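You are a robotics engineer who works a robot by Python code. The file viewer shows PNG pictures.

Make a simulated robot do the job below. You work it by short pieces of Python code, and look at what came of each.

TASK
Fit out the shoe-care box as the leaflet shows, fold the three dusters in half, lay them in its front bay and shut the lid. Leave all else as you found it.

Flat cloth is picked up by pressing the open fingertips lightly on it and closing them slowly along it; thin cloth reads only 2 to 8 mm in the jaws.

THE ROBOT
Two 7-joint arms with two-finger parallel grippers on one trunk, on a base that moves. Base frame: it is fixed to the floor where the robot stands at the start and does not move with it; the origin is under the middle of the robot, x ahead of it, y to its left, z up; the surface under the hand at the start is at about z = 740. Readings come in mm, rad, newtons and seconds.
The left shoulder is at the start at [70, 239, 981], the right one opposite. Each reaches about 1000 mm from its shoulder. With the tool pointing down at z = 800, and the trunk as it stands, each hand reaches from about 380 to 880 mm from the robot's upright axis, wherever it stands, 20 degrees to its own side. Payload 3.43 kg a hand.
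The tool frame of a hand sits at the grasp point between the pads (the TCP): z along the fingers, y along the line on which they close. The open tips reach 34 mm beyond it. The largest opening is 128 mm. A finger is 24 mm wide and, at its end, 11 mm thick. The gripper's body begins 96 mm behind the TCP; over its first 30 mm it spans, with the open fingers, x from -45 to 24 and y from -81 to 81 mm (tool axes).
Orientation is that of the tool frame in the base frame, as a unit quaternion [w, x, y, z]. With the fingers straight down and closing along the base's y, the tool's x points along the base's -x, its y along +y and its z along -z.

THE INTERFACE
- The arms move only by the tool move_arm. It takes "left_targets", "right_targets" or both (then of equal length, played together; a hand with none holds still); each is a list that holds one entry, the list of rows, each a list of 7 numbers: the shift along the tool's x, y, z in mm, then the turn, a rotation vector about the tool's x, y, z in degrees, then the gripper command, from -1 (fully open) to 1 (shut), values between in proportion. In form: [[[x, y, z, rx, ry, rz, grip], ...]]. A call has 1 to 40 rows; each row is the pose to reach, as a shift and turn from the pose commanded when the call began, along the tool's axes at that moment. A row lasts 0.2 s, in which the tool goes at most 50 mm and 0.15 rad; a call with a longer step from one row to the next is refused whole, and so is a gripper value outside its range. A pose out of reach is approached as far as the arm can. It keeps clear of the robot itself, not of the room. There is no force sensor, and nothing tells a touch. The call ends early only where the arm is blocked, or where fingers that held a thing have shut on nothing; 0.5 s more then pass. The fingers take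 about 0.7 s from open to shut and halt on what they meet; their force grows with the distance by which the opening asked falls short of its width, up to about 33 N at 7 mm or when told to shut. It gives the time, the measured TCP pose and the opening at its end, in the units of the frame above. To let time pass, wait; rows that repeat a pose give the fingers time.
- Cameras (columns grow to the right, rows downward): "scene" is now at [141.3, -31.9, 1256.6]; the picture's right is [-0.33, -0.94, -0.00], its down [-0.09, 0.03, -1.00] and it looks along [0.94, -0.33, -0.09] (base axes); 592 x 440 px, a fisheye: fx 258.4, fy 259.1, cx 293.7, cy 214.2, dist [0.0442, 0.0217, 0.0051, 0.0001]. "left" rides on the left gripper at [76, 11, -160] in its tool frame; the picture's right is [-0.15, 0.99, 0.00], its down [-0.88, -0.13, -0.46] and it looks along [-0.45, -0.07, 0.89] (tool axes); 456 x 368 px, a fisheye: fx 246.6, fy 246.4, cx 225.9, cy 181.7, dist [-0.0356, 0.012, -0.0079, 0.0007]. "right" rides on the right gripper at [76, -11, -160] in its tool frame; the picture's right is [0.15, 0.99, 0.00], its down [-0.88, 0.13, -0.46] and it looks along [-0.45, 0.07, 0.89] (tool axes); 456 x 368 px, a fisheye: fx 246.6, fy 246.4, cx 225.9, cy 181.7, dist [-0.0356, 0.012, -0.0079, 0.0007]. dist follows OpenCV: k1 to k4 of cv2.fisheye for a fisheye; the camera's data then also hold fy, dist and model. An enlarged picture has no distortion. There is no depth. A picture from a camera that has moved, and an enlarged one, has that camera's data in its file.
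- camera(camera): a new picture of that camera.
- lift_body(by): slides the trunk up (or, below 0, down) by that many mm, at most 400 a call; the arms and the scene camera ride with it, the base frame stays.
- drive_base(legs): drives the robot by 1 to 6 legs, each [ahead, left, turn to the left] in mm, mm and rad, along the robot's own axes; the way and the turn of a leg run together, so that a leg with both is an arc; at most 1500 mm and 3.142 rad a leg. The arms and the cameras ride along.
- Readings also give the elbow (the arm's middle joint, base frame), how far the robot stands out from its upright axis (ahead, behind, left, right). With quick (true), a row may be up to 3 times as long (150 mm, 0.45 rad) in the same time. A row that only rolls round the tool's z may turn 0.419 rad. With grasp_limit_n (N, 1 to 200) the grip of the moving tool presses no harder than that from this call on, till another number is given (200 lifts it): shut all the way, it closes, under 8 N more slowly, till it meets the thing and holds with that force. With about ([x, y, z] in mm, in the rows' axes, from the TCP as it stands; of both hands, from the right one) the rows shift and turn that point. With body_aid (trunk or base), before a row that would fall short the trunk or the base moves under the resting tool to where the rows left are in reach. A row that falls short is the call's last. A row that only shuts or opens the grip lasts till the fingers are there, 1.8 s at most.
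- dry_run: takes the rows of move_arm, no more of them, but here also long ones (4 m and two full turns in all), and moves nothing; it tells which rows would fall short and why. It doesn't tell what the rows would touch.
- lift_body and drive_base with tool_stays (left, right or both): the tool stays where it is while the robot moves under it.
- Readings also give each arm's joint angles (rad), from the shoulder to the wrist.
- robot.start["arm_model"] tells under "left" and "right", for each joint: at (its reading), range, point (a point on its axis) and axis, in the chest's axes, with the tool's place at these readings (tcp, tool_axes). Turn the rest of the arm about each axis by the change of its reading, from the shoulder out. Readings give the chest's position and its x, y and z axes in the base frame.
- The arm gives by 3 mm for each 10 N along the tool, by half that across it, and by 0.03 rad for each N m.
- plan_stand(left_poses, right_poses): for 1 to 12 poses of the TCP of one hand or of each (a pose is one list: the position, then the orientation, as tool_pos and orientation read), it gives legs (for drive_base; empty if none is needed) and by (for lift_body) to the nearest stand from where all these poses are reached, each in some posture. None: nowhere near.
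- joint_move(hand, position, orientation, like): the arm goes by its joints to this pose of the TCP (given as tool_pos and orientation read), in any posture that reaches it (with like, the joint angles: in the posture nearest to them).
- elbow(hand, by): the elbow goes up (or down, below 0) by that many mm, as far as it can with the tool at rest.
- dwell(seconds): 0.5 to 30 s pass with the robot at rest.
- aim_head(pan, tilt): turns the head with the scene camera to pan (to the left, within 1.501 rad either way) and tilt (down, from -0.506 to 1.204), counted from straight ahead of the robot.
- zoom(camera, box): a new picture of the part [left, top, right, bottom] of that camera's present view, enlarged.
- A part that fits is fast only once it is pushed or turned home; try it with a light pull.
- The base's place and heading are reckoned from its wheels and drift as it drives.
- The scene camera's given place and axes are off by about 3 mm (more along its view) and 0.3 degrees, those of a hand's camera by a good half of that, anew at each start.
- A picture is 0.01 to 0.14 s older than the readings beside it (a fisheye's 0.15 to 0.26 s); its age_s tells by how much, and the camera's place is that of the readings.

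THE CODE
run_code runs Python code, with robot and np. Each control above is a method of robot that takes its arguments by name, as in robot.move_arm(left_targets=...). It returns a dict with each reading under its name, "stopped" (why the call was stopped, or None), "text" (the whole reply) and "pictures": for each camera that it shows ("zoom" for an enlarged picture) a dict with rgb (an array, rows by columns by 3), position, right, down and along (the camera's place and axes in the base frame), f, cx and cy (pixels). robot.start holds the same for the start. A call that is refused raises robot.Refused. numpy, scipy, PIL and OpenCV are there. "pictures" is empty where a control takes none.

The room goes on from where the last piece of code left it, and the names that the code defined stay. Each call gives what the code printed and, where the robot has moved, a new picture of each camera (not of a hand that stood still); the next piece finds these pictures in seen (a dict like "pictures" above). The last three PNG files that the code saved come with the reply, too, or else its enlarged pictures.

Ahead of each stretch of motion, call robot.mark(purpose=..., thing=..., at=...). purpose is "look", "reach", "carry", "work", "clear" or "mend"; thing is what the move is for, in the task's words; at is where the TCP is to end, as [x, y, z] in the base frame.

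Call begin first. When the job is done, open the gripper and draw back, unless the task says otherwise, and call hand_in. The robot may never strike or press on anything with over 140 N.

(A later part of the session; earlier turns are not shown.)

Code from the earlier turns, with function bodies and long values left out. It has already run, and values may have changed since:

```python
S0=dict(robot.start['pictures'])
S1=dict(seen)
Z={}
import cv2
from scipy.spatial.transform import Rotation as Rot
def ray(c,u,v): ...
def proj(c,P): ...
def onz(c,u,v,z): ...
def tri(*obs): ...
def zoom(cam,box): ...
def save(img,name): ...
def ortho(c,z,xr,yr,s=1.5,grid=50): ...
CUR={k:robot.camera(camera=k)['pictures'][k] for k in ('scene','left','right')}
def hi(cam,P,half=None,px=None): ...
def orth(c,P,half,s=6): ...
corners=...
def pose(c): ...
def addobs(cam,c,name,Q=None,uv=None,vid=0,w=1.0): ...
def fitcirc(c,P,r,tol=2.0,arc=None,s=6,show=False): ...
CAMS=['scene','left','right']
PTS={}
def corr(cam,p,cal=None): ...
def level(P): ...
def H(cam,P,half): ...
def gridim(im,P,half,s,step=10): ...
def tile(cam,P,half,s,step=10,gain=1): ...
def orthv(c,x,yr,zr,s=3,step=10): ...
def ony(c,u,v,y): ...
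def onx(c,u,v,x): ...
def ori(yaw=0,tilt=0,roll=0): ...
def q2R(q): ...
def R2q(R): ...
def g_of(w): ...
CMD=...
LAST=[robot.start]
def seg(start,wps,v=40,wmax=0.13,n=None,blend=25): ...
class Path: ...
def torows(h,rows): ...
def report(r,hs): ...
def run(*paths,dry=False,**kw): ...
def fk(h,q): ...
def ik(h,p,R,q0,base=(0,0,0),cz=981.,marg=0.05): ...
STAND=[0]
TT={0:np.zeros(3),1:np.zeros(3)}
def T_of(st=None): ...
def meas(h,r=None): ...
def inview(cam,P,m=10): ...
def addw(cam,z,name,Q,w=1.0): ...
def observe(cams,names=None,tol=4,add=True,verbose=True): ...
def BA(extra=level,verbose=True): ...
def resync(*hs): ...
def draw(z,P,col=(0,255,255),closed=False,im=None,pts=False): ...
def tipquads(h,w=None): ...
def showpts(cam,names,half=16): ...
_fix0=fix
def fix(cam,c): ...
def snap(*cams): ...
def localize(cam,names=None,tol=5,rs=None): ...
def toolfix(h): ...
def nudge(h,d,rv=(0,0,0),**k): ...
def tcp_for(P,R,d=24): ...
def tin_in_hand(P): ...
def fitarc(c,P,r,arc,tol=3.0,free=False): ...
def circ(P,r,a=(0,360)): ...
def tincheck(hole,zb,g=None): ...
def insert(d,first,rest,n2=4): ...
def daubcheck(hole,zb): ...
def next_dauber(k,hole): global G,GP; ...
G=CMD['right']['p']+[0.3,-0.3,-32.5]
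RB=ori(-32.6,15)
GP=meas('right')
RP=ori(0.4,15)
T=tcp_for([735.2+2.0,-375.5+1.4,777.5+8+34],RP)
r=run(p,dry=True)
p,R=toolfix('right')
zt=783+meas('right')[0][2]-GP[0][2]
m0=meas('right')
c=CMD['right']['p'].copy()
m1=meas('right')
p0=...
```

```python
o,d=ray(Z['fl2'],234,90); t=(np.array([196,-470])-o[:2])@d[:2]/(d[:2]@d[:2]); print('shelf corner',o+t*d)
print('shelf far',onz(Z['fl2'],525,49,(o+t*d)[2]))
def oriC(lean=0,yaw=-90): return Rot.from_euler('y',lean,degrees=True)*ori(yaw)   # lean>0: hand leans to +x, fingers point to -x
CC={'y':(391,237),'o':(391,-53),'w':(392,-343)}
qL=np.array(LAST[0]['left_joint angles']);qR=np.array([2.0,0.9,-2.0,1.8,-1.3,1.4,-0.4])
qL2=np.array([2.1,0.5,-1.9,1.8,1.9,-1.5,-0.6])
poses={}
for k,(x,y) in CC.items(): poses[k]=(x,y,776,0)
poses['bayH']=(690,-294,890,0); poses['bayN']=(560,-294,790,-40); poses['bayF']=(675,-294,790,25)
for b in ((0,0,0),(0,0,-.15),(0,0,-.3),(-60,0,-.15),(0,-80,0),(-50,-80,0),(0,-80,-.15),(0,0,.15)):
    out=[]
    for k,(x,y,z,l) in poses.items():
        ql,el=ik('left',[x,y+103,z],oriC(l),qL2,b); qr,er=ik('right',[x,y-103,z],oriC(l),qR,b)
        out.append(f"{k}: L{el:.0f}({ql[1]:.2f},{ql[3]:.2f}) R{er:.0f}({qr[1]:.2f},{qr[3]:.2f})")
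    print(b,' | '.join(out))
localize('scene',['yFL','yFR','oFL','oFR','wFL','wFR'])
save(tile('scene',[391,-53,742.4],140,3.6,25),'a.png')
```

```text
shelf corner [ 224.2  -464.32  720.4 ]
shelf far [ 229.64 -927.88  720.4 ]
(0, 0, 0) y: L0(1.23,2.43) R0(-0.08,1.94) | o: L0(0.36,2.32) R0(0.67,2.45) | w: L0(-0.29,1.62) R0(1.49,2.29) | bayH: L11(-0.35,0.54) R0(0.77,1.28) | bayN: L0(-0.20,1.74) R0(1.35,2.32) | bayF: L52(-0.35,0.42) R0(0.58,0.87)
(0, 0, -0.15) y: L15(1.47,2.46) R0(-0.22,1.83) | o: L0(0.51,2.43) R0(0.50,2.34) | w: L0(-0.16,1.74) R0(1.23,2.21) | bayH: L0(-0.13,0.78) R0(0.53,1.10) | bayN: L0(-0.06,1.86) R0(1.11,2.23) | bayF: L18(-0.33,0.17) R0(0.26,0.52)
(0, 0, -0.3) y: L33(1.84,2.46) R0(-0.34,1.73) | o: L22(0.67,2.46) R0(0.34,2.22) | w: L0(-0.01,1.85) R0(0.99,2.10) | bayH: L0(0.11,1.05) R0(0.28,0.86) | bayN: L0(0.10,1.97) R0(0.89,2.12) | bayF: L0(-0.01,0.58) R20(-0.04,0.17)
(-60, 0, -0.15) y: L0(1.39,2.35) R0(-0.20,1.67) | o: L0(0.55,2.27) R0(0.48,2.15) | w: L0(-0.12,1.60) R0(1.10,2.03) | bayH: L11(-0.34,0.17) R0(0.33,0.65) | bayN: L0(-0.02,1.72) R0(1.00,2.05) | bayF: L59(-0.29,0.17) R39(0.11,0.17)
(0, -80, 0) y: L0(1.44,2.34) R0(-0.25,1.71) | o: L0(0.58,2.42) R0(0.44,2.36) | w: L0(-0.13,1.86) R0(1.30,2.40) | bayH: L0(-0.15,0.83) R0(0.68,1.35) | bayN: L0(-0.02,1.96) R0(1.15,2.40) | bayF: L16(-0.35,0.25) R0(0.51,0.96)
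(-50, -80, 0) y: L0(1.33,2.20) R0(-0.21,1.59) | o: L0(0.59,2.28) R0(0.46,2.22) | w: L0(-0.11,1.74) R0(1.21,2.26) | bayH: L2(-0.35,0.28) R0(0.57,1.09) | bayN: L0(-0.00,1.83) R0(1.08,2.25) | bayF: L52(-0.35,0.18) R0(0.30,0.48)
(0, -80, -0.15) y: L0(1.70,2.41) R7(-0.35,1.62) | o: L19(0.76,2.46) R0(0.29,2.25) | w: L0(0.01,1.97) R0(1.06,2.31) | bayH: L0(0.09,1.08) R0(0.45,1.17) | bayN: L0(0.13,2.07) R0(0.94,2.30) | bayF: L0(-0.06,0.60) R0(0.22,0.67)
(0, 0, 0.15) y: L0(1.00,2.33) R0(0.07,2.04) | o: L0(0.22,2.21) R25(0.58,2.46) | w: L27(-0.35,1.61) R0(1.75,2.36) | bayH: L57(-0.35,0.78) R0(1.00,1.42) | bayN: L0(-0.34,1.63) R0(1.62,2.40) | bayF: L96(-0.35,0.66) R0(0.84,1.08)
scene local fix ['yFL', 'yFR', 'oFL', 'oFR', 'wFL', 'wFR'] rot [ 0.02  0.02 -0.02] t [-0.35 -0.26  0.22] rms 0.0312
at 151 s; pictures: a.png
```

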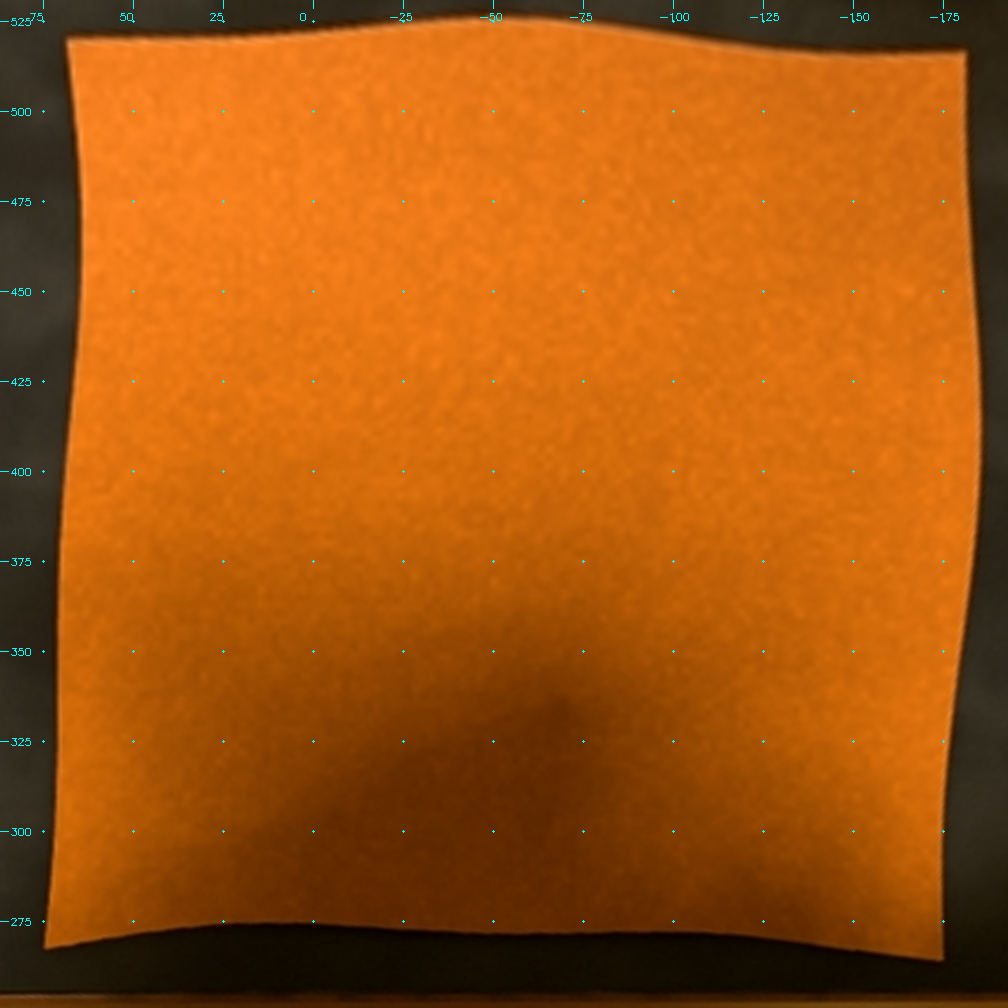

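```python
b=(0,-70,-0.04)
for k,(x,y,z,l) in poses.items():
    ql,el=ik('left',[x,y+103,z],oriC(l),qL2,b); qr,er=ik('right',[x,y-103,z],oriC(l),qR,b)
    E=lambda h,q: Rot.from_euler('z',b[2]).apply(fk(h,q)[2][3])+[b[0],b[1],981]
    print(k,round(el),ql,E('left',ql),'|',round(er),qr,E('right',qr))
snap('left'); z=H('left',[50,-600,780],420); im=z['rgb'].copy()
im=draw(z,[[224,-464,720],[224,-900,720],[-150,-900,720],[-150,-464,720]],closed=True)
save((255*(cv2.resize(im,None,fx=1.6,fy=1.6)/255.)**0.7),'a.png')
save(cv2.resize(S1['scene']['rgb'][270:440,420:592],None,fx=4,fy=4,interpolation=cv2.INTER_CUBIC),'b.png')
```

```text
y 0 [ 2.06  1.49 -1.99  2.37  1.65 -1.6  -0.65] [ 157.72  589.15 1000.61] | 0 [ 1.9  -0.26 -1.77  1.71 -1.27  1.25  0.28] [ 446.72 -183.05 1109.65]
o 0 [ 1.97  0.6  -1.93  2.44  1.7  -1.24  0.23] [ 430.16  370.17 1116.29] | 0 [ 1.93  0.43 -1.87  2.35 -1.43  1.24  0.24] [ 431.25 -473.71 1115.5 ]
w 0 [ 1.91 -0.11 -1.8   1.86  1.84 -1.22  0.36] [ 471.71   71.46 1118.08] | 0 [ 2.05  1.26 -2.03  2.37 -1.47  1.47 -0.54] [ 187.88 -715.21 1043.08]
bayH 0 [ 1.9  -0.11 -1.83  0.87  2.02 -1.57 -0.59] [ 473.92   72.96 1112.63] | 0 [ 1.97  0.63 -1.91  1.3  -1.23  1.57 -1.  ] [ 386.54 -551.59 1115.54]
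bayN 0 [ 1.83 -0.   -1.85  1.96  1.07 -1.53  0.5 ] [ 490.72  118.   1081.87] | 0 [ 1.85  1.12 -1.96  2.37 -2.27  1.19 -0.18] [ 250.9  -690.85 1030.68]
bayF 12 [ 1.6  -0.35 -1.57  0.19  1.84 -1.94 -0.94] [459.34 -25.68 994.83] | 0 [ 1.73  0.45 -1.93  0.89 -1.12  1.86 -1.2 ] [ 446.32 -483.81 1036.14]
at 151 s; pictures: a.png, b.png
```

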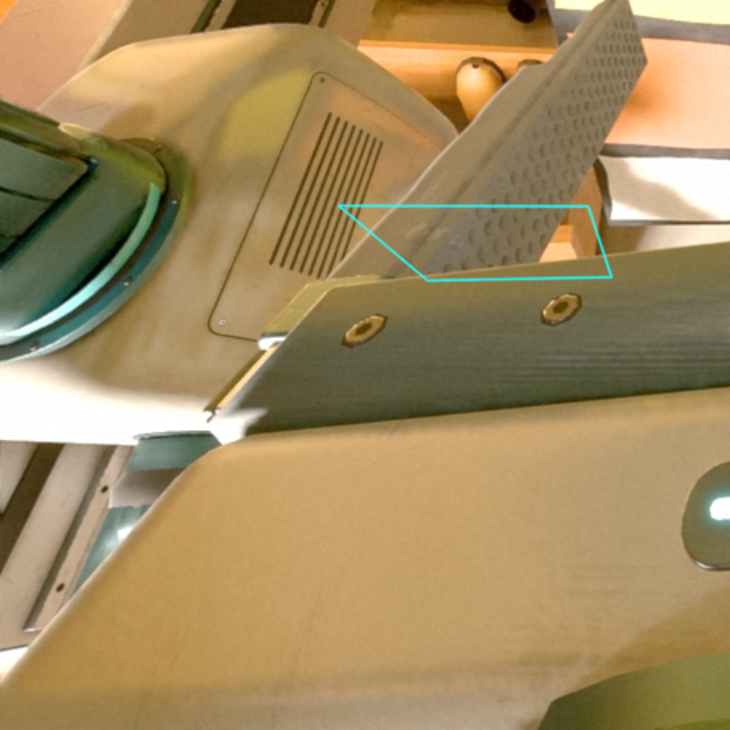

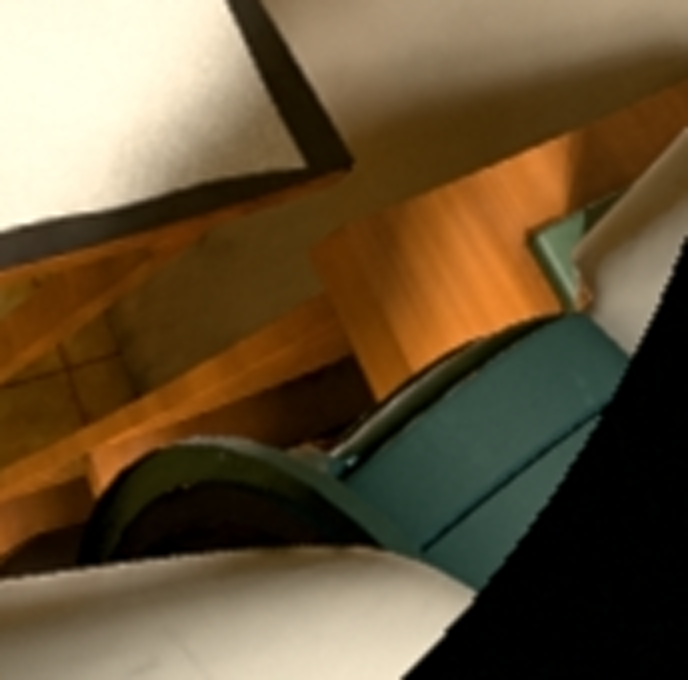

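```python
sc=_fix0('scene',S1['scene'])
print('floor edge',onz(sc,447.5,345,0),onz(sc,455,367,0))
s0=_fix0('scene',S0['scene'])
print('corner',[onx(s0,u,v,872) for u,v in ((401,20),(409,200),(407,300))])
print('table back', onz(fix('scene',CUR['scene']),*proj(fix('scene',CUR['scene']),[811,-130,778]),741))
zz=fix('scene',zoom('scene',[420,20,560,260]))
z2=fix('right',zoom('right',[0,0,150,220]))
save(zz['rgb'],'a.png'); save(z2['rgb'],'b.png')
```

```text
floor edge [ 377.73 -797.8     0.  ] [ 262.37 -792.27    0.  ]
corner [array([ 872.  , -759.64, 1969.53]), array([ 872.  , -751.85, 1214.03]), array([ 872.  , -784.05,  800.12])]
table back [ 870.02 -141.56  741.  ]
at 151 s; pictures: a.png, b.png
```

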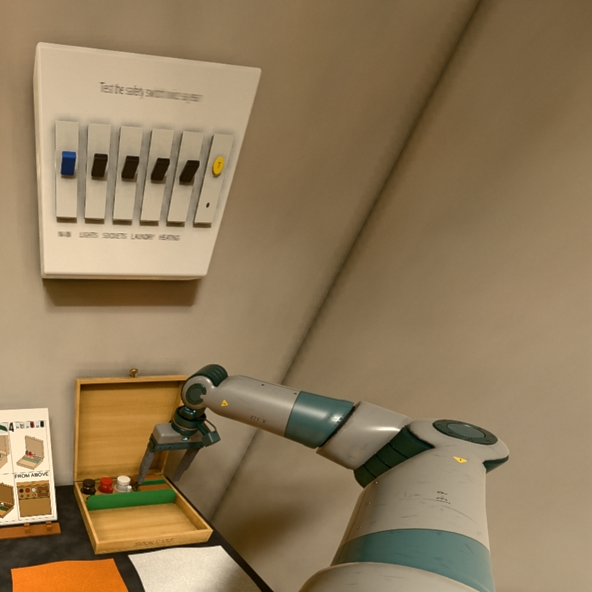

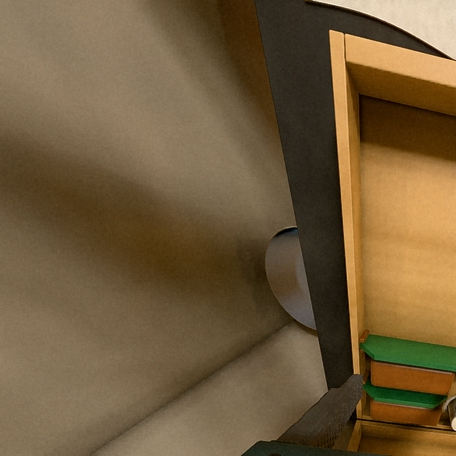

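```python
def hline(c,uvs):
    ds=[ray(c,*uv)[1][:2] for uv in uvs]; ds=[d/np.linalg.norm(d) for d in ds]; print(np.degrees([np.arctan2(d[1],d[0]) for d in ds])); d=np.mean(ds,0); return c['position'][:2],d
(o1,d1),(o2,d2)=hline(zz,[(480,2),(282,378),(215,508)]),hline(z2,[(295,320),(100,452)])
t=np.linalg.solve(np.c_[d1,-d2],o2-o1); print('corner',o1+t[0]*d1)
print('panel BR',tri((zz,206,276),(s0,337,190)),'BL',tri((zz,44,275),(s0,222,190)))
for x in (790,820,850): print([onx(zz,*uv,x) for uv in ((206,276),(44,275))])
```

```text
[-46.49 -46.21 -46.21]
[-55.38 -55.09]
corner [ 892.17 -792.76]
panel BR (array([ 781.04, -383.09, 1250.2 ]), array([0.04, 0.04])) BL (array([ 857.87,  -70.57, 1252.99]), array([1.96, 1.96]))
[array([ 790.  , -388.38, 1250.84]), array([ 790.  ,  -62.13, 1249.27])]
[array([ 820.  , -406.21, 1252.97]), array([ 820.  ,  -65.09, 1251.32])]
[array([ 850.  , -424.05, 1255.09]), array([ 850.  ,  -68.06, 1253.37])]
at 151 s; pictures: none, as the robot has not moved
```

```python
poses={k:(x,y,775,0) for k,(x,y) in CC.items()}
poses['bayH']=(680,-294,885,0); poses['bayL']=(685,-294,795,0); poses['bayN']=(560,-294,790,-40)
for b,cz in (((0,0,-.08),981),((0,0,-.12),981),((-20,0,-.14),981),((-30,0,-.18),981),((-10,-20,-.1),981),((-20,20,-.2),981),((0,0,-.12),1100)):
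    out=[]
    for k,(x,y,z,l) in poses.items():
        ql,el=ik('left',[x,y+102,z],oriC(l),qL2,b,cz,0.02); qr,er=ik('right',[x,y-102,z],oriC(l),qR,b,cz,0.02)
        E=lambda h,q: Rot.from_euler('z',b[2]).apply(fk(h,q)[2][3])+[b[0],b[1],cz]
        out.append(f"{k}: L{el:.0f}({ql[1]:.2f},{ql[3]:.2f}) R{er:.0f}({qr[1]:.2f},{qr[3]:.2f}) e{E('right',qr)[1]:.0f}")
    print(b,cz,' | '.join(out))
```

```text
(0, 0, -0.08) 981 y: L0(1.36,2.48) R0(-0.16,1.88) e-177 | o: L0(0.44,2.38) R0(0.58,2.39) e-479 | w: L0(-0.23,1.68) R0(1.35,2.25) e-662 | bayH: L0(-0.24,0.70) R0(0.67,1.24) e-510 | bayL: L0(-0.22,0.77) R0(0.68,1.28) e-516 | bayN: L0(-0.13,1.80) R0(1.22,2.28) e-647
(0, 0, -0.12) 981 y: L3(1.44,2.49) R0(-0.19,1.85) e-179 | o: L0(0.48,2.41) R0(0.53,2.36) e-477 | w: L0(-0.19,1.71) R0(1.28,2.23) e-660 | bayH: L0(-0.16,0.79) R0(0.61,1.20) e-503 | bayL: L0(-0.15,0.85) R0(0.62,1.24) e-509 | bayN: L0(-0.09,1.83) R0(1.16,2.25) e-645
(-20, 0, -0.14) 981 y: L0(1.44,2.46) R0(-0.20,1.79) e-184 | o: L0(0.51,2.37) R0(0.51,2.28) e-478 | w: L0(-0.15,1.68) R0(1.20,2.16) e-654 | bayH: L0(-0.18,0.68) R0(0.52,1.06) e-481 | bayL: L0(-0.15,0.76) R0(0.54,1.10) e-488 | bayN: L0(-0.06,1.80) R0(1.09,2.18) e-638
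(-30, 0, -0.18) 981 y: L0(1.49,2.45) R0(-0.23,1.73) e-187 | o: L0(0.56,2.38) R0(0.47,2.22) e-476 | w: L0(-0.11,1.70) R0(1.12,2.10) e-648 | bayH: L0(-0.12,0.70) R0(0.43,0.94) e-461 | bayL: L0(-0.10,0.77) R0(0.44,0.99) e-469 | bayN: L0(-0.01,1.81) R0(1.01,2.12) e-632
(-10, -20, -0.1) 981 y: L0(1.44,2.44) R0(-0.21,1.79) e-182 | o: L0(0.52,2.40) R0(0.50,2.33) e-478 | w: L0(-0.16,1.74) R0(1.25,2.24) e-674 | bayH: L0(-0.16,0.78) R0(0.59,1.19) e-512 | bayL: L0(-0.14,0.84) R0(0.61,1.23) e-518 | bayN: L0(-0.06,1.85) R0(1.13,2.26) e-656
(-20, 20, -0.2) 981 y: L5(1.48,2.49) R0(-0.21,1.79) e-185 | o: L0(0.52,2.39) R0(0.50,2.25) e-474 | w: L0(-0.14,1.67) R0(1.14,2.09) e-634 | bayH: L0(-0.13,0.71) R0(0.44,0.94) e-452 | bayL: L0(-0.11,0.79) R0(0.45,0.99) e-461 | bayN: L0(-0.04,1.79) R0(1.04,2.11) e-620
(0, 0, -0.12) 1100 y: L0(1.39,2.47) R0(-0.22,1.82) e-172 | o: L0(0.48,2.38) R0(0.51,2.33) e-473 | w: L0(-0.23,1.69) R0(1.24,2.20) e-657 | bayH: L0(-0.14,0.90) R0(0.63,1.27) e-514 | bayL: L0(-0.16,0.84) R0(0.61,1.23) e-507 | bayN: L0(-0.11,1.77) R0(1.08,2.19) e-634
at 151 s; pictures: none, as the robot has not moved
```

```python
BT=np.array([-25.,0,-0.15]); b0=np.array(LAST[0]['robot x, y, heading'],float); dth=BT[2]-b0[2]
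def pre(P): return Rot.from_euler('z',-dth).apply(np.array(P,float)-[BT[0],BT[1],0])+[b0[0],b0[1],0]
RC=ori(-90.85); RCp=Rot.from_euler('z',-dth)*RC
WL=np.array([393.2,-242.]); WR=np.array([390.2,-445.])
robot.mark(purpose='reach',thing='white duster',at=[390,-445,775])
resync('left')
pr=Path('right').go(([700,-355,880],None,90),(pre([*WR,880]),RCp,52),n=14)
pl=Path('left').go(([480,150,960],ori(-68,10),80),(pre([*WL,880]),RCp,52))
r=run(pl,pr,dry=True)
if 'every row' in r['text']:
    run(pl,pr)
    d=Rot.from_euler('z',-(b0[2]+dth/2)).apply([BT[0]-b0[0],BT[1]-b0[1],0])
    r=robot.drive_base(legs=[[float(d[0]),float(d[1]),float(dth)]]); LAST[0]={**LAST[0],**r}; print(r['stopped'])
    r=robot.aim_head(pan=-0.2,tilt=0.8); LAST[0]={**LAST[0],**r}; print(r['text'])
```

```text
16 rows: every row is in reach
left at [482.09 -38.98 880.  ] err [ 0.96  1.38 -0.  ] rot err deg [ 0.07 -0.32  0.07] w 51.1 q [2.056, -0.119, -1.714, 1.637, 2.04, -1.356, 0.239] elbow [378.0, 281.0, 1175.0]
right at [ 566.02 -224.47  879.2 ] err [-1.26 -0.27 -0.8 ] rot err deg [-0.03 -0.25 -0.03] w 53.1 q [2.159, 1.178, -1.892, 2.108, -1.276, 1.653, -0.801] elbow [410.0, -525.0, 1080.0]
t 155.3 stopped None chest [4.0, -1.2, 981.6] base [-0.8, -5.8, 0.303]
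None
time_s: 158.5
left_tool_pos: [392.5, -235.1, 879.8]
left_orientation: [0.002, 0.708, 0.706, 0.002]
left_width: 51.1
left_joint angles: [2.056, -0.119, -1.714, 1.637, 2.04, -1.356, 0.239]
left_elbow: [438.0, 98.0, 1174.0]
right_tool_pos: [388.2, -438.8, 879.2]
right_orientation: [0.002, 0.709, 0.705, 0.001]
right_width: 53.1
right_joint angles: [2.159, 1.178, -1.892, 2.108, -1.276, 1.653, -0.801]
right_elbow: [121.0, -645.0, 1080.0]
trunk travel left (down, up): [-462.0, 478.0]
robot x, y, heading: [-23.2, 7.2, -0.143]
stands out: [540.0, 300.0, 300.0, 700.0]
chest position: [-21.2, 3.1, 981.6]
chest axes: [[0.9899, -0.1414, -0.0035], [0.1414, 0.9899, 0.0023], [0.0032, -0.0028, 1.0]]
head pan, tilt: [-0.201, 0.799]
at 158 s; pictures: scene, right, left
```

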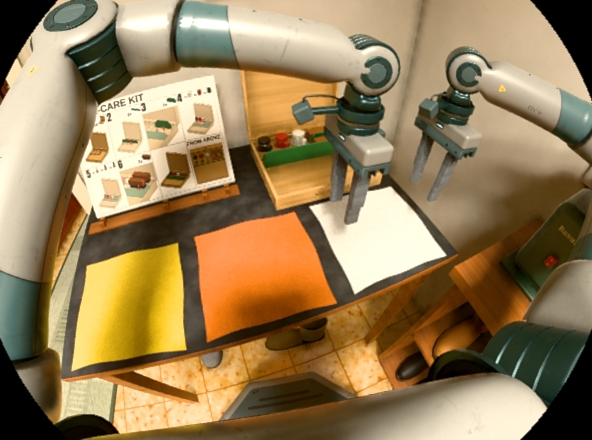

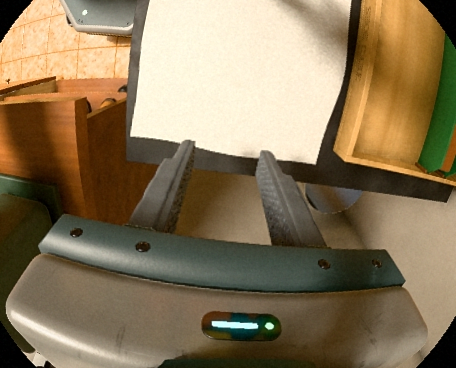

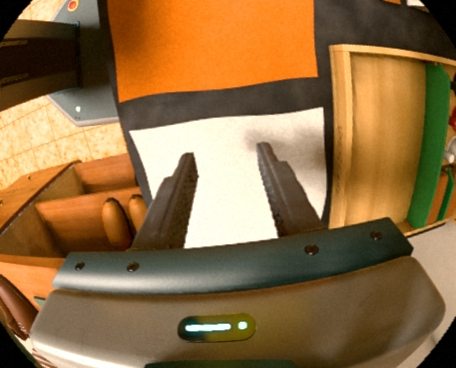

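```python
STAND[0]=2; TT[2]=TT[1].copy()
snap()
o=observe(CAMS,[n for n in corners if n in PTS],tol=9)
BA()
sc=fix('scene',CUR['scene']); rc=fix('right',CUR['right'])
print('shelf corner',tri((sc,449,274),(rc,87,99)))
zs=fix('scene',zoom('scene',[490,170,592,310])); zr=fix('right',zoom('right',[0,150,90,280]))
save(zs['rgb'],'a.png'); save(zr['rgb'],'b.png')
print(meas('left')[0],meas('right')[0])
```

```text
scene {'yFL': [-0.5, 1.6], 'yFR': [0.1, 1.5], 'oFL': [0.2, 1.5], 'oFR': [0.9, 1.5], 'wFL': [1.0, 1.5], 'wFR': [1.6, 1.3], 'yNR': [-0.1, 0.9], 'oNL': [0.1, 0.8], 'wNL': [0.8, 0.7], 'wNR': [1.2, 1.0]}
left {'oFR': [1.4, 0.9], 'wFL': [1.5, 0.9], 'oNR': [1.8, 0.6]}
right {'wFR': [2.2, 0.3], 'wNR': [2.0, 0.3]}
rms mm 0.08442935322649459 max 0.24980718494085397 ('left', 0) wNR
scene [-0.48 -0.04  0.11] [ 1.17 -0.08 -6.78]
left [-0.    0.15  0.02] [-1.71 -1.42 -1.18]
right [-0.12 -0.01  0.11] [-0.16 -0.14 -0.72]
stand [1.79 0.4 ] -0.1020992113035954 dz 2.195065571580168
shelf corner (array([ 214.6 , -411.08,  771.12]), array([0.27, 0.27]))
[ 393.87 -235.4   879.8 ] [ 389.21 -439.09  879.2 ]
at 158 s; pictures: a.png, b.png
```

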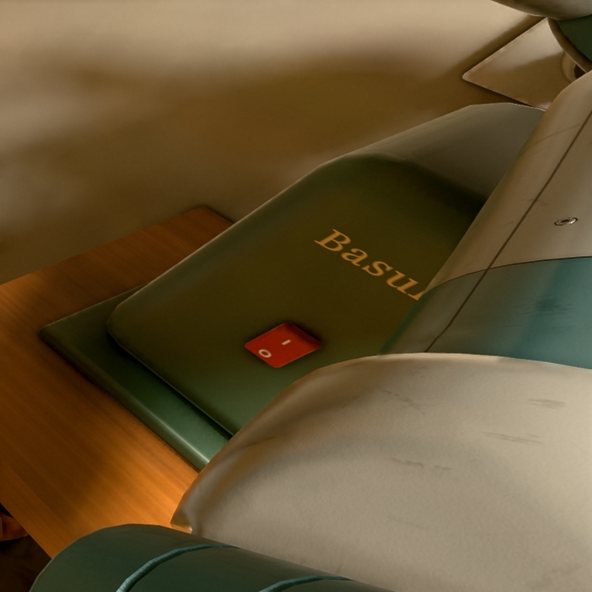

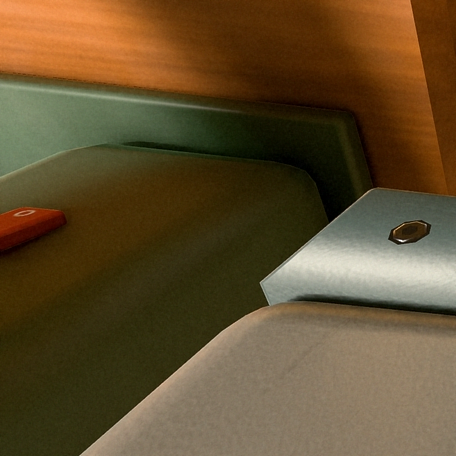

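```python
print('base corner',tri((zs,42,332),(zr,352,112)),'switch O',tri((zs,265,353),(zr,27,213)))
print('body corner',onz(zs,108,330,790))
sw=tri((zs,265,353),(zr,27,213))[0]
for y in (sw[1],sw[1]-20,sw[1]-50): print('top front',ony(zs,365,152,y),ony(zs,490,215,y))
for yy in (-650,-700,-740): print('top back',ony(zs,490,104,yy))
print('socket',ony(zs,463,77,-790))
q=np.array(LAST[0]['right_joint angles'])
for P,R in (([390,-445,774],RC),([560,-396,790],oriC(-40)),([600,-396,850],oriC(0))):
    q1,e=ik('right',P,R,q,(-23,7,-.143)); pts=Rot.from_euler('z',-.143).apply(fk('right',q1)[2])+[-21,3,981]; print(e.round(1),'shoulder',pts[1],'elbow',pts[3])
```

```text
base corner (array([ 173.43, -516.79,  803.56]), array([1.41, 1.41])) switch O (array([ 105.41, -528.23,  882.64]), array([0.19, 0.19]))
body corner [ 159.56 -584.99  790.  ]
top front [ 155.97 -528.23  996.34] [ 112.69 -528.23  995.29]
top front [ 158.14 -548.23  988.22] [ 113.12 -548.23  987.13]
top front [ 161.4  -578.23  976.03] [ 113.76 -578.23  974.88]
top back [ 156.29 -650.    993.39]
top back [ 160.68 -700.    976.83]
top back [ 164.19 -740.    963.59]
socket [ 188.44 -790.    955.52]
0.0 shoulder [  10.88 -242.25  981.9 ] elbow [ 121.6  -652.99 1041.7 ]
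0.0 shoulder [  10.88 -242.25  981.9 ] elbow [ 172.89 -638.57 1016.98]
0.0 shoulder [  10.88 -242.25  981.9 ] elbow [ 294.21 -546.25 1090.76]
at 158 s; pictures: none, as the robot has not moved
```

```python
print('machine corner at start',onz(_fix0('scene',{**Z['fl2'],**dict(position=Z['fl2']['position'])}) if False else Z['fl2'],375,109,803.5))
robot.mark(purpose='reach',thing='white duster',at=[390,-445,775])
r=robot.lift_body(by=140,tool_stays='both'); LAST[0]={**LAST[0],**r}; print(r['text'])
q=np.array(r['right_joint angles']); cz=r['chest position'][2]
for P,R in (([390,-445,774],RC),([560,-396,790],oriC(-40)),([600,-396,850],oriC(0))):
    q1,e=ik('right',P,R,q,(-23,7,-.143),cz); pts=Rot.from_euler('z',-.143).apply(fk('right',q1)[2])+[-21,3,cz]; print(e.round(1),'elbow',pts[3])
```

```text
machine corner at start [ 176.36 -518.57  803.5 ]
time_s: 161.1
left_tool_pos: [392.8, -235.3, 879.3]
left_orientation: [0.002, 0.708, 0.706, 0.002]
left_width: 51.1
left_joint angles: [1.887, -0.171, -1.899, 1.698, 1.847, -1.168, 0.33]
left_elbow: [460.0, 74.0, 1241.0]
right_tool_pos: [388.7, -438.8, 878.6]
right_orientation: [0.002, 0.709, 0.705, 0.001]
right_width: 53.1
right_joint angles: [1.927, 1.203, -2.018, 2.176, -1.539, 1.405, -0.764]
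right_elbow: [130.0, -651.0, 1171.0]
trunk travel left (down, up): [-602.0, 338.0]
robot x, y, heading: [-23.2, 7.2, -0.143]
stands out: [550.0, 300.0, 310.0, 710.0]
chest position: [-20.6, 2.6, 1121.0]
chest axes: [[0.9899, -0.1414, -0.0036], [0.1414, 0.9899, 0.0024], [0.0033, -0.0029, 1.0]]
head pan, tilt: [-0.201, 0.799]
0.0 elbow [ 147.8  -649.19 1135.9 ]
0.0 elbow [ 189.71 -631.17 1085.72]
0.0 elbow [ 306.7  -550.91 1163.92]
at 161 s; pictures: scene
```

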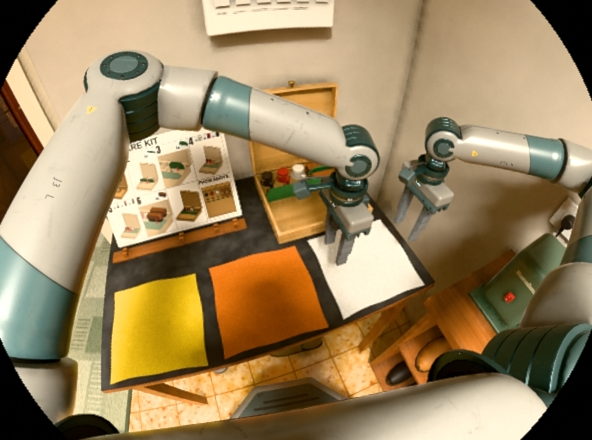

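```python
snap('scene'); zs2=fix('scene',zoom('scene',[460,195,592,340])); save(zs2['rgb'],'a.png')
resync()
pl=Path('left').go(([*WL,800],RC,52),([*WL,774.5],),v=25,blend=8)
pr=Path('right').go(([*WR,800],RC,52),([*WR,774.5],),v=25,blend=8)
r=run(pl,pr,dry=True)
if 'every row' in r['text']: run(pl,pr)
snap('left','right')
save(np.hstack([H('left',[*WL,745],60)['rgb'],H('right',[*WR,745],60)['rgb']]),'b.png')
```

```text
6 rows: every row is in reach
left at [ 392.86 -241.6   775.8 ] err [-0.34  0.4   1.3 ] rot err deg [ 0.08 -0.24  0.1 ] w 51.1 q [1.738, -0.234, -2.035, 1.639, 1.712, -1.066, 0.356] elbow [464.0, 49.0, 1173.0]
right at [ 389.2  -444.99  775.7 ] err [-1.    0.01  1.2 ] rot err deg [-0.    0.   -0.06] w 52.2 q [1.742, 1.175, -2.105, 2.122, -1.721, 1.216, -0.742] elbow [146.0, -649.0, 1136.0]
t 163.2 stopped None chest [-20.9, 3.0, 1119.1] base [-23.2, 7.3, -0.143]
at 163 s; pictures: scene, right, left, a.png, b.png
```

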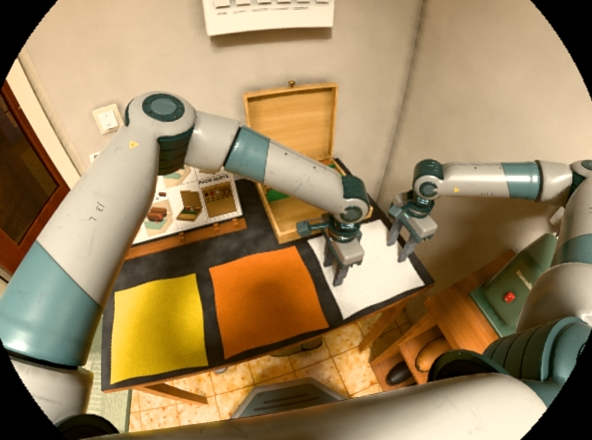

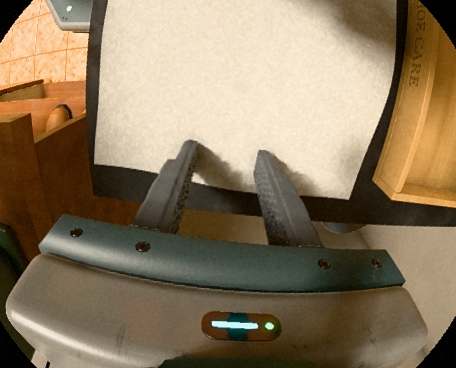

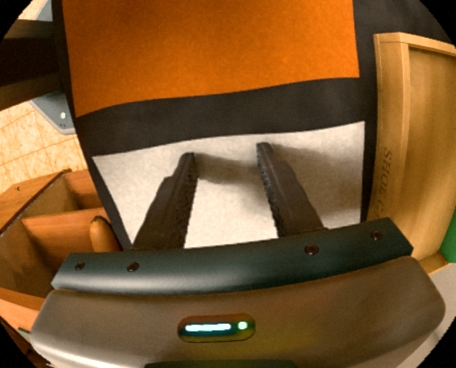

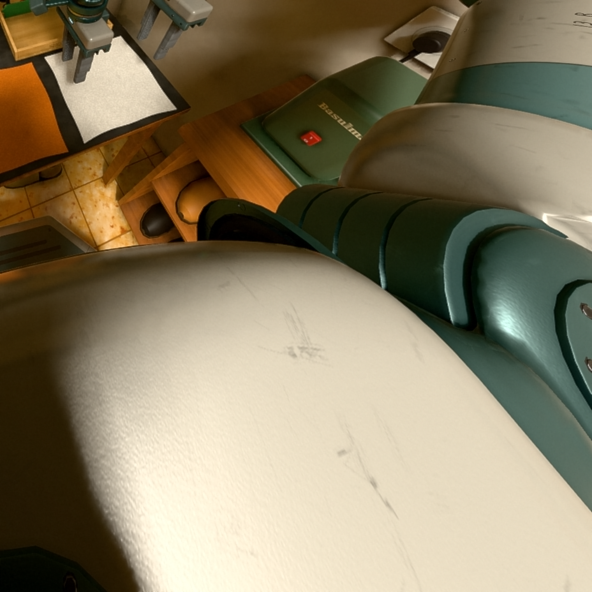

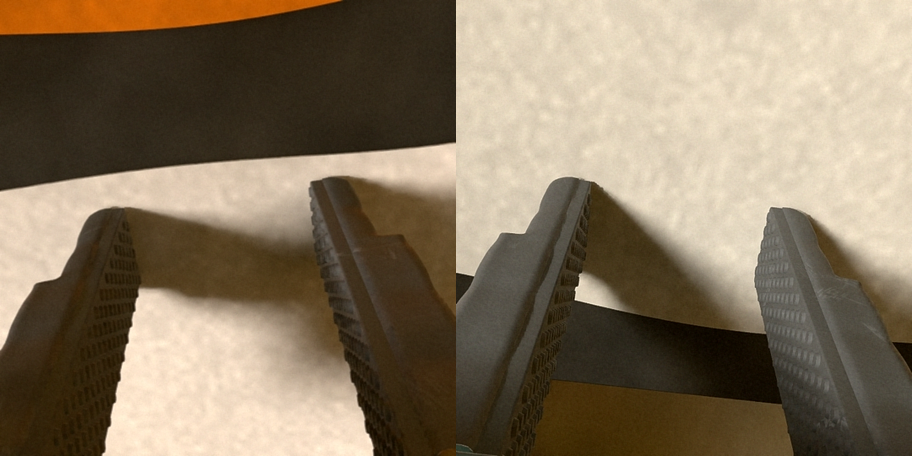

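```python
robot.mark(purpose='work',thing='white duster',at=[390,-445,775])
def closeslow(p):
    for w in (46,40,34,28,22,15,0): p.grip(w)
    return p
run(closeslow(Path('left')),closeslow(Path('right')))
snap()
save(np.hstack([H('left',[*WL,755],70)['rgb'],H('right',[*WR,755],70)['rgb']]),'b.png')
save(H('scene',[391,-343,750],190)['rgb'],'a.png')
```

```text
left at [ 393.06 -242.    775.8 ] err [-0.14  0.    1.3 ] rot err deg [0.   0.16 0.1 ] w 0.0 q [1.735, -0.23, -2.032, 1.637, 1.714, -1.066, 0.353] elbow [464.0, 50.0, 1172.0]
right at [ 389.9  -444.89  776.2 ] err [-0.3   0.11  1.7 ] rot err deg [ 0.08 -0.24  0.26] w 2.5 q [1.74, 1.176, -2.101, 2.124, -1.723, 1.215, -0.745] elbow [145.0, -649.0, 1135.0]
t 166.5 stopped None chest [-20.8, 3.0, 1119.1] base [-23.2, 7.2, -0.143]
at 167 s; pictures: scene, right, left, b.png, a.png
```

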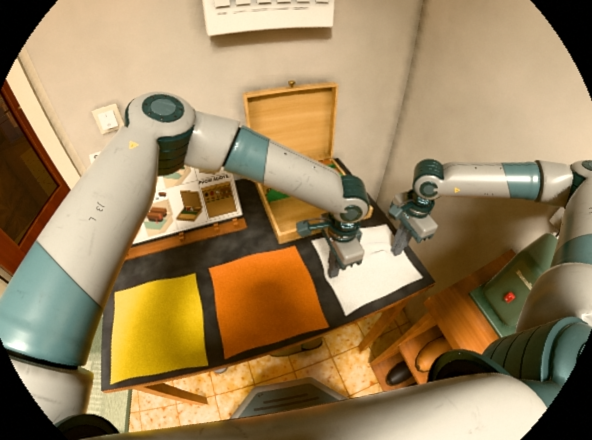

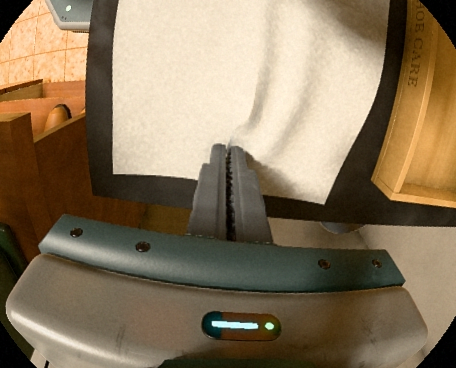

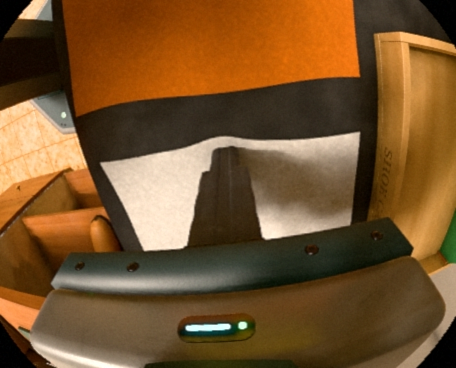

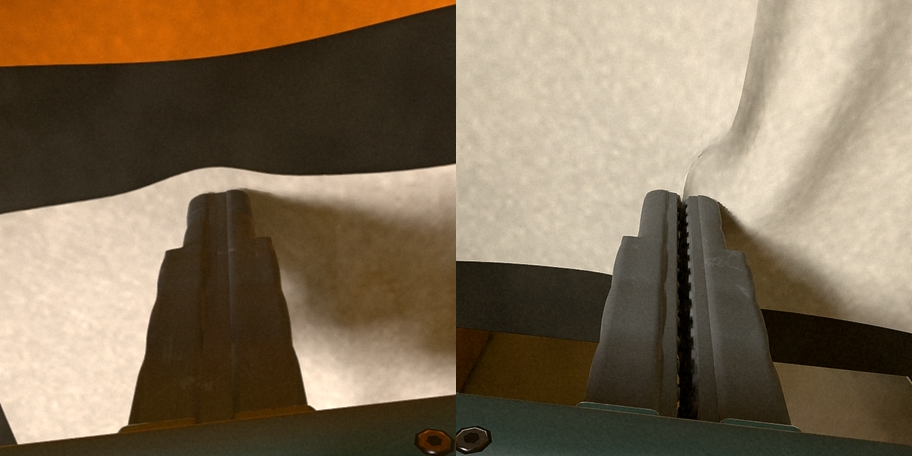

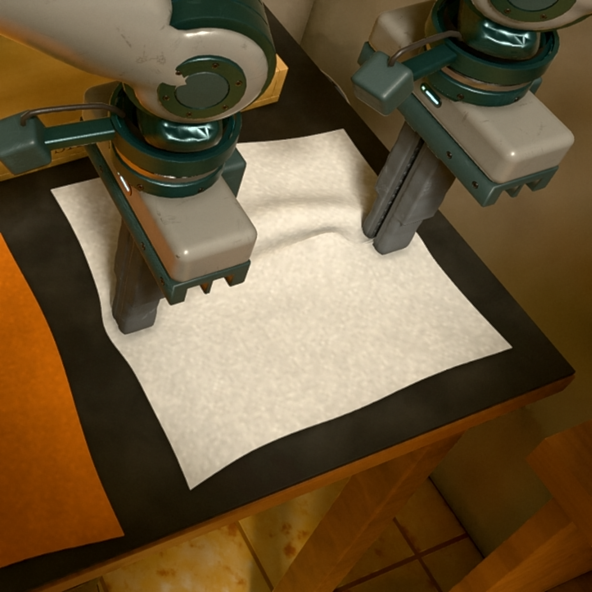

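```python
localize('scene',['yFL','yFR','oFL','oFR','oNL','oNR','yNR'])
save(tile('scene',[391,-343,742.4],150,3.4,25),'a.png')
save(np.hstack([tile('left',[391,-260,742.4],140,2.6,25),tile('right',[391,-400,742.4],140,2.6,25)]),'b.png')
```

```text
scene local fix ['yFL', 'yFR', 'oFL', 'oFR', 'oNL', 'oNR', 'yNR'] rot [0.   0.04 0.01] t [ 0.79  0.09 -0.01] rms 0.0792
at 167 s; pictures: a.png, b.png
```

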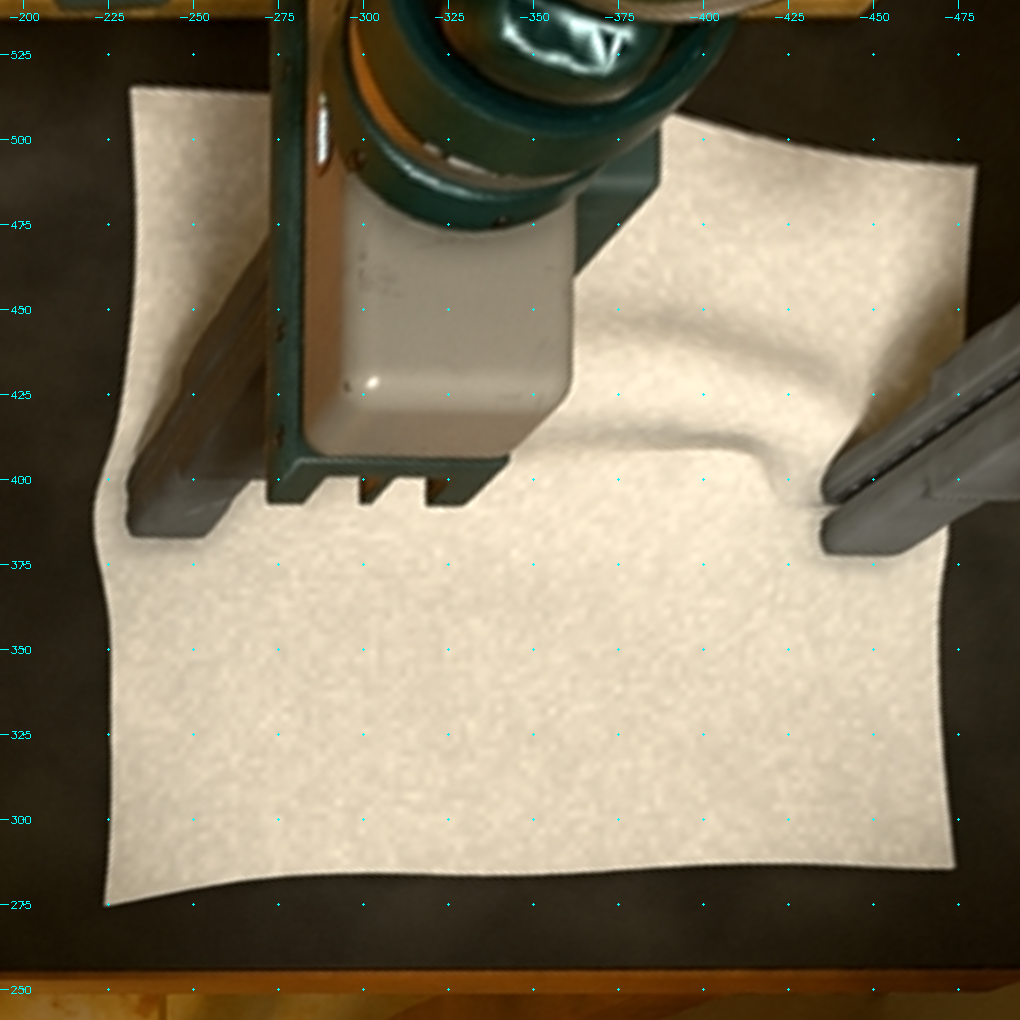

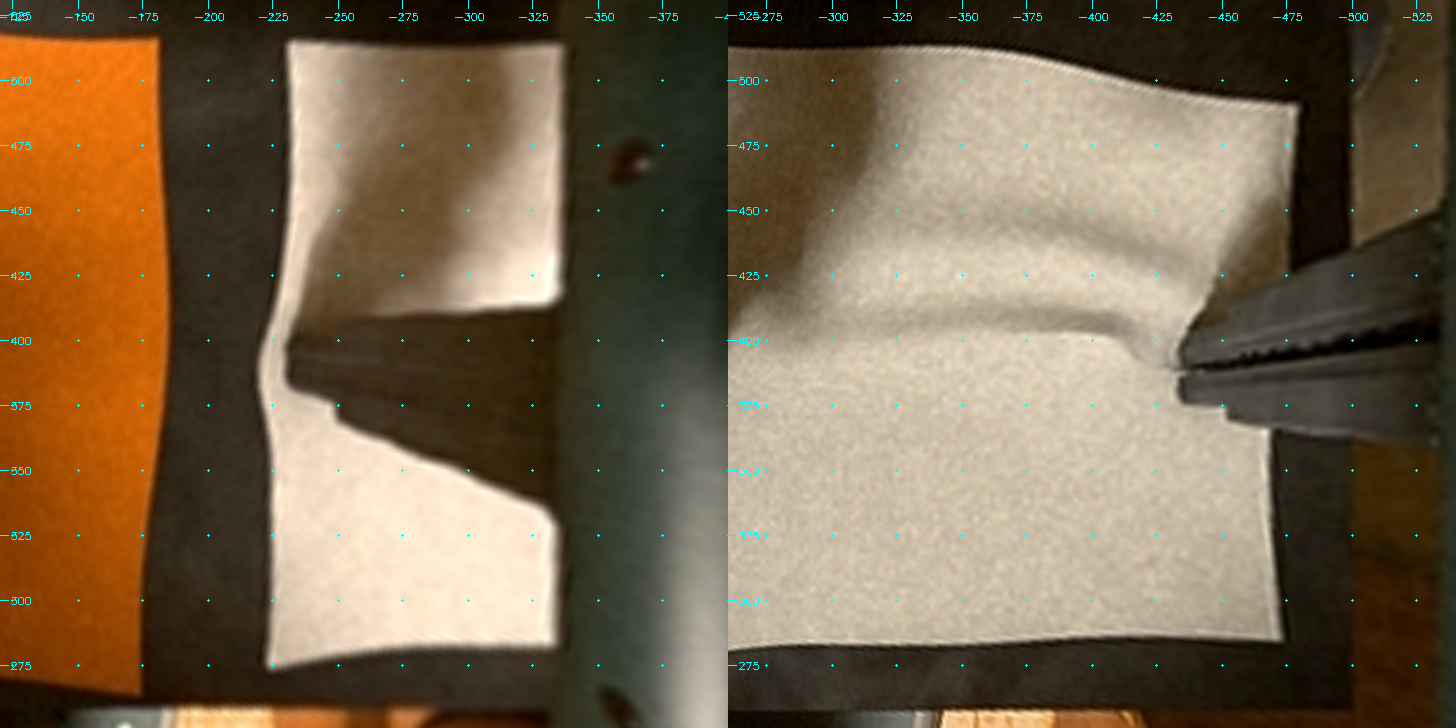

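```python
robot.mark(purpose='mend',thing='white duster',at=[395,-252,775])
c=CMD['left']['p'].copy()
run(Path('left').go((c+[0,0,10],),n=2).go(([395,-251,789],None,54),n=3))
snap(); localize('scene',['yFL','yFR','oFL','oFR','oNL','oNR','yNR'])
save(np.hstack([tile('left',[391,-260,742.4],140,2.6,25),tile('right',[391,-400,742.4],140,2.6,25)]),'b.png')
save(H('scene',[391,-300,750],150)['rgb'],'a.png')
```

```text
left at [ 395.05 -250.7   789.6 ] err [0.05 0.3  0.6 ] rot err deg [0.08 0.24 0.1 ] w 54.3 q [1.745, -0.239, -2.005, 1.611, 1.742, -1.094, 0.328] elbow [462.0, 47.0, 1177.0]
t 167.9 stopped None chest [-20.7, 2.8, 1119.1] base [-23.2, 7.2, -0.143]
scene local fix ['yFL', 'yFR', 'oFL', 'oFR', 'oNL', 'oNR', 'yNR'] rot [ 0.    0.04 -0.  ] t [0.72 0.11 0.05] rms 0.0624
at 168 s; pictures: scene, left, b.png, a.png
```

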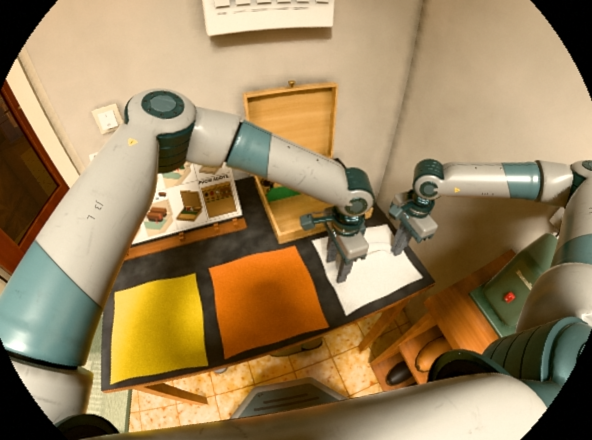

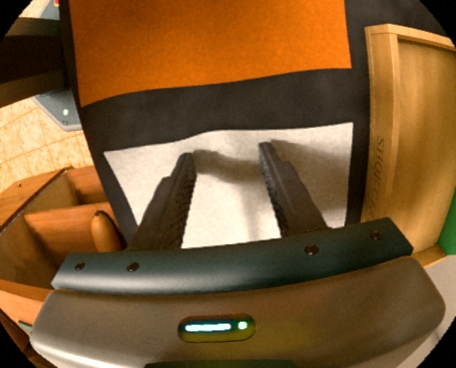

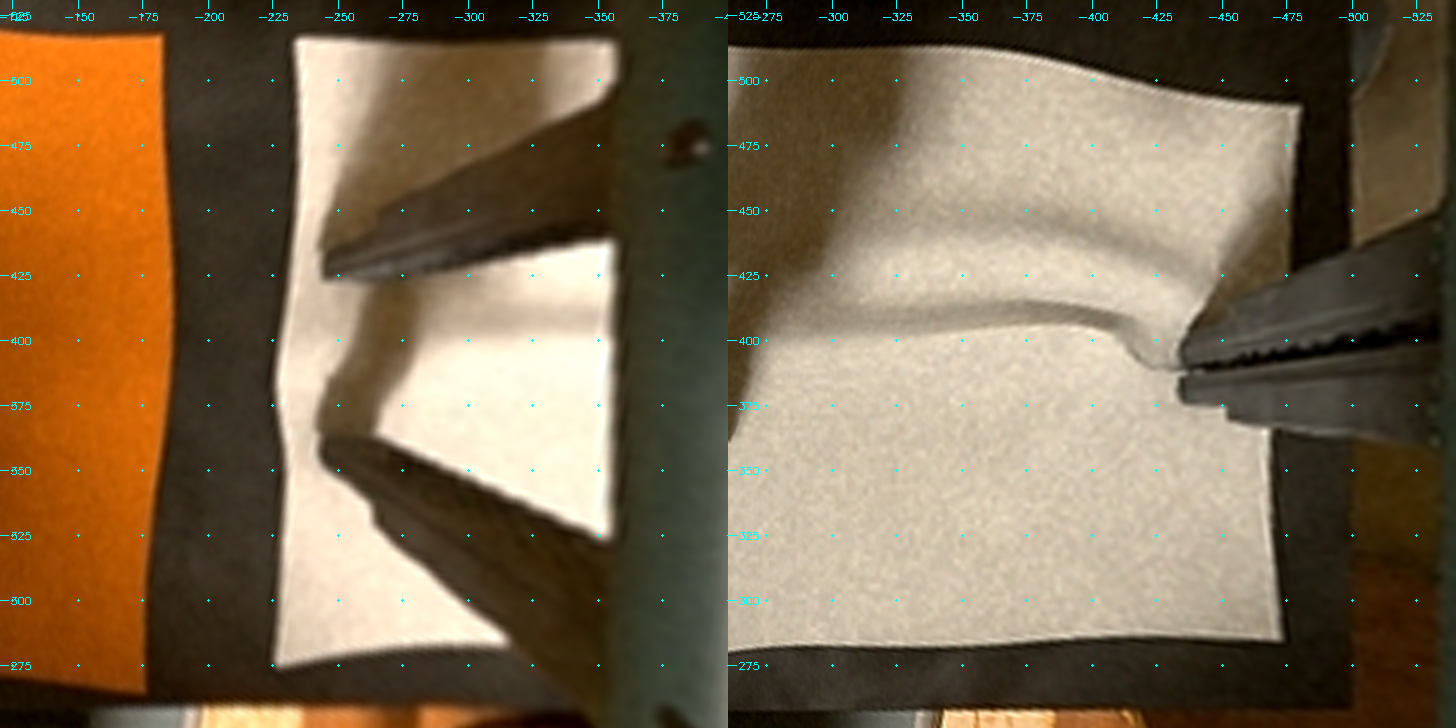

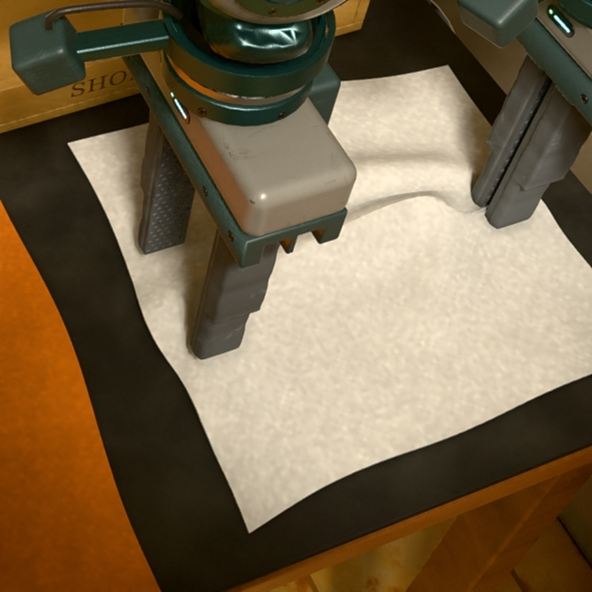

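```python
WL=np.array([395.3,-251.])
p=Path('left').go(([*WL,773.7],None,50),n=3)
for w in (44,38,32,26,20,14,0): p.grip(w)
run(p)
snap(); localize('scene',['yFL','yFR','oFL','oFR','oNL','oNR','yNR'])
save(np.hstack([tile('left',[391,-260,742.4],140,2.6,25),tile('right',[391,-400,742.4],140,2.6,25)]),'b.png')
save(H('scene',[391,-330,750],170)['rgb'],'a.png')
```

```text
left at [ 395.65 -250.9   775.6 ] err [0.35 0.1  1.9 ] rot err deg [ 0.16 -0.    0.1 ] w 3.2 q [1.723, -0.244, -2.021, 1.6, 1.717, -1.086, 0.335] elbow [462.0, 45.0, 1167.0]
t 176.1 stopped None chest [-20.8, 3.0, 1119.1] base [-23.2, 7.2, -0.143]
scene local fix ['yFL', 'yFR', 'oFL', 'oFR', 'oNL', 'oNR', 'yNR'] rot [0.06 0.04 0.02] t [ 0.66 -0.6   0.11] rms 0.11879999999999999
at 176 s; pictures: scene, left, b.png, a.png
```

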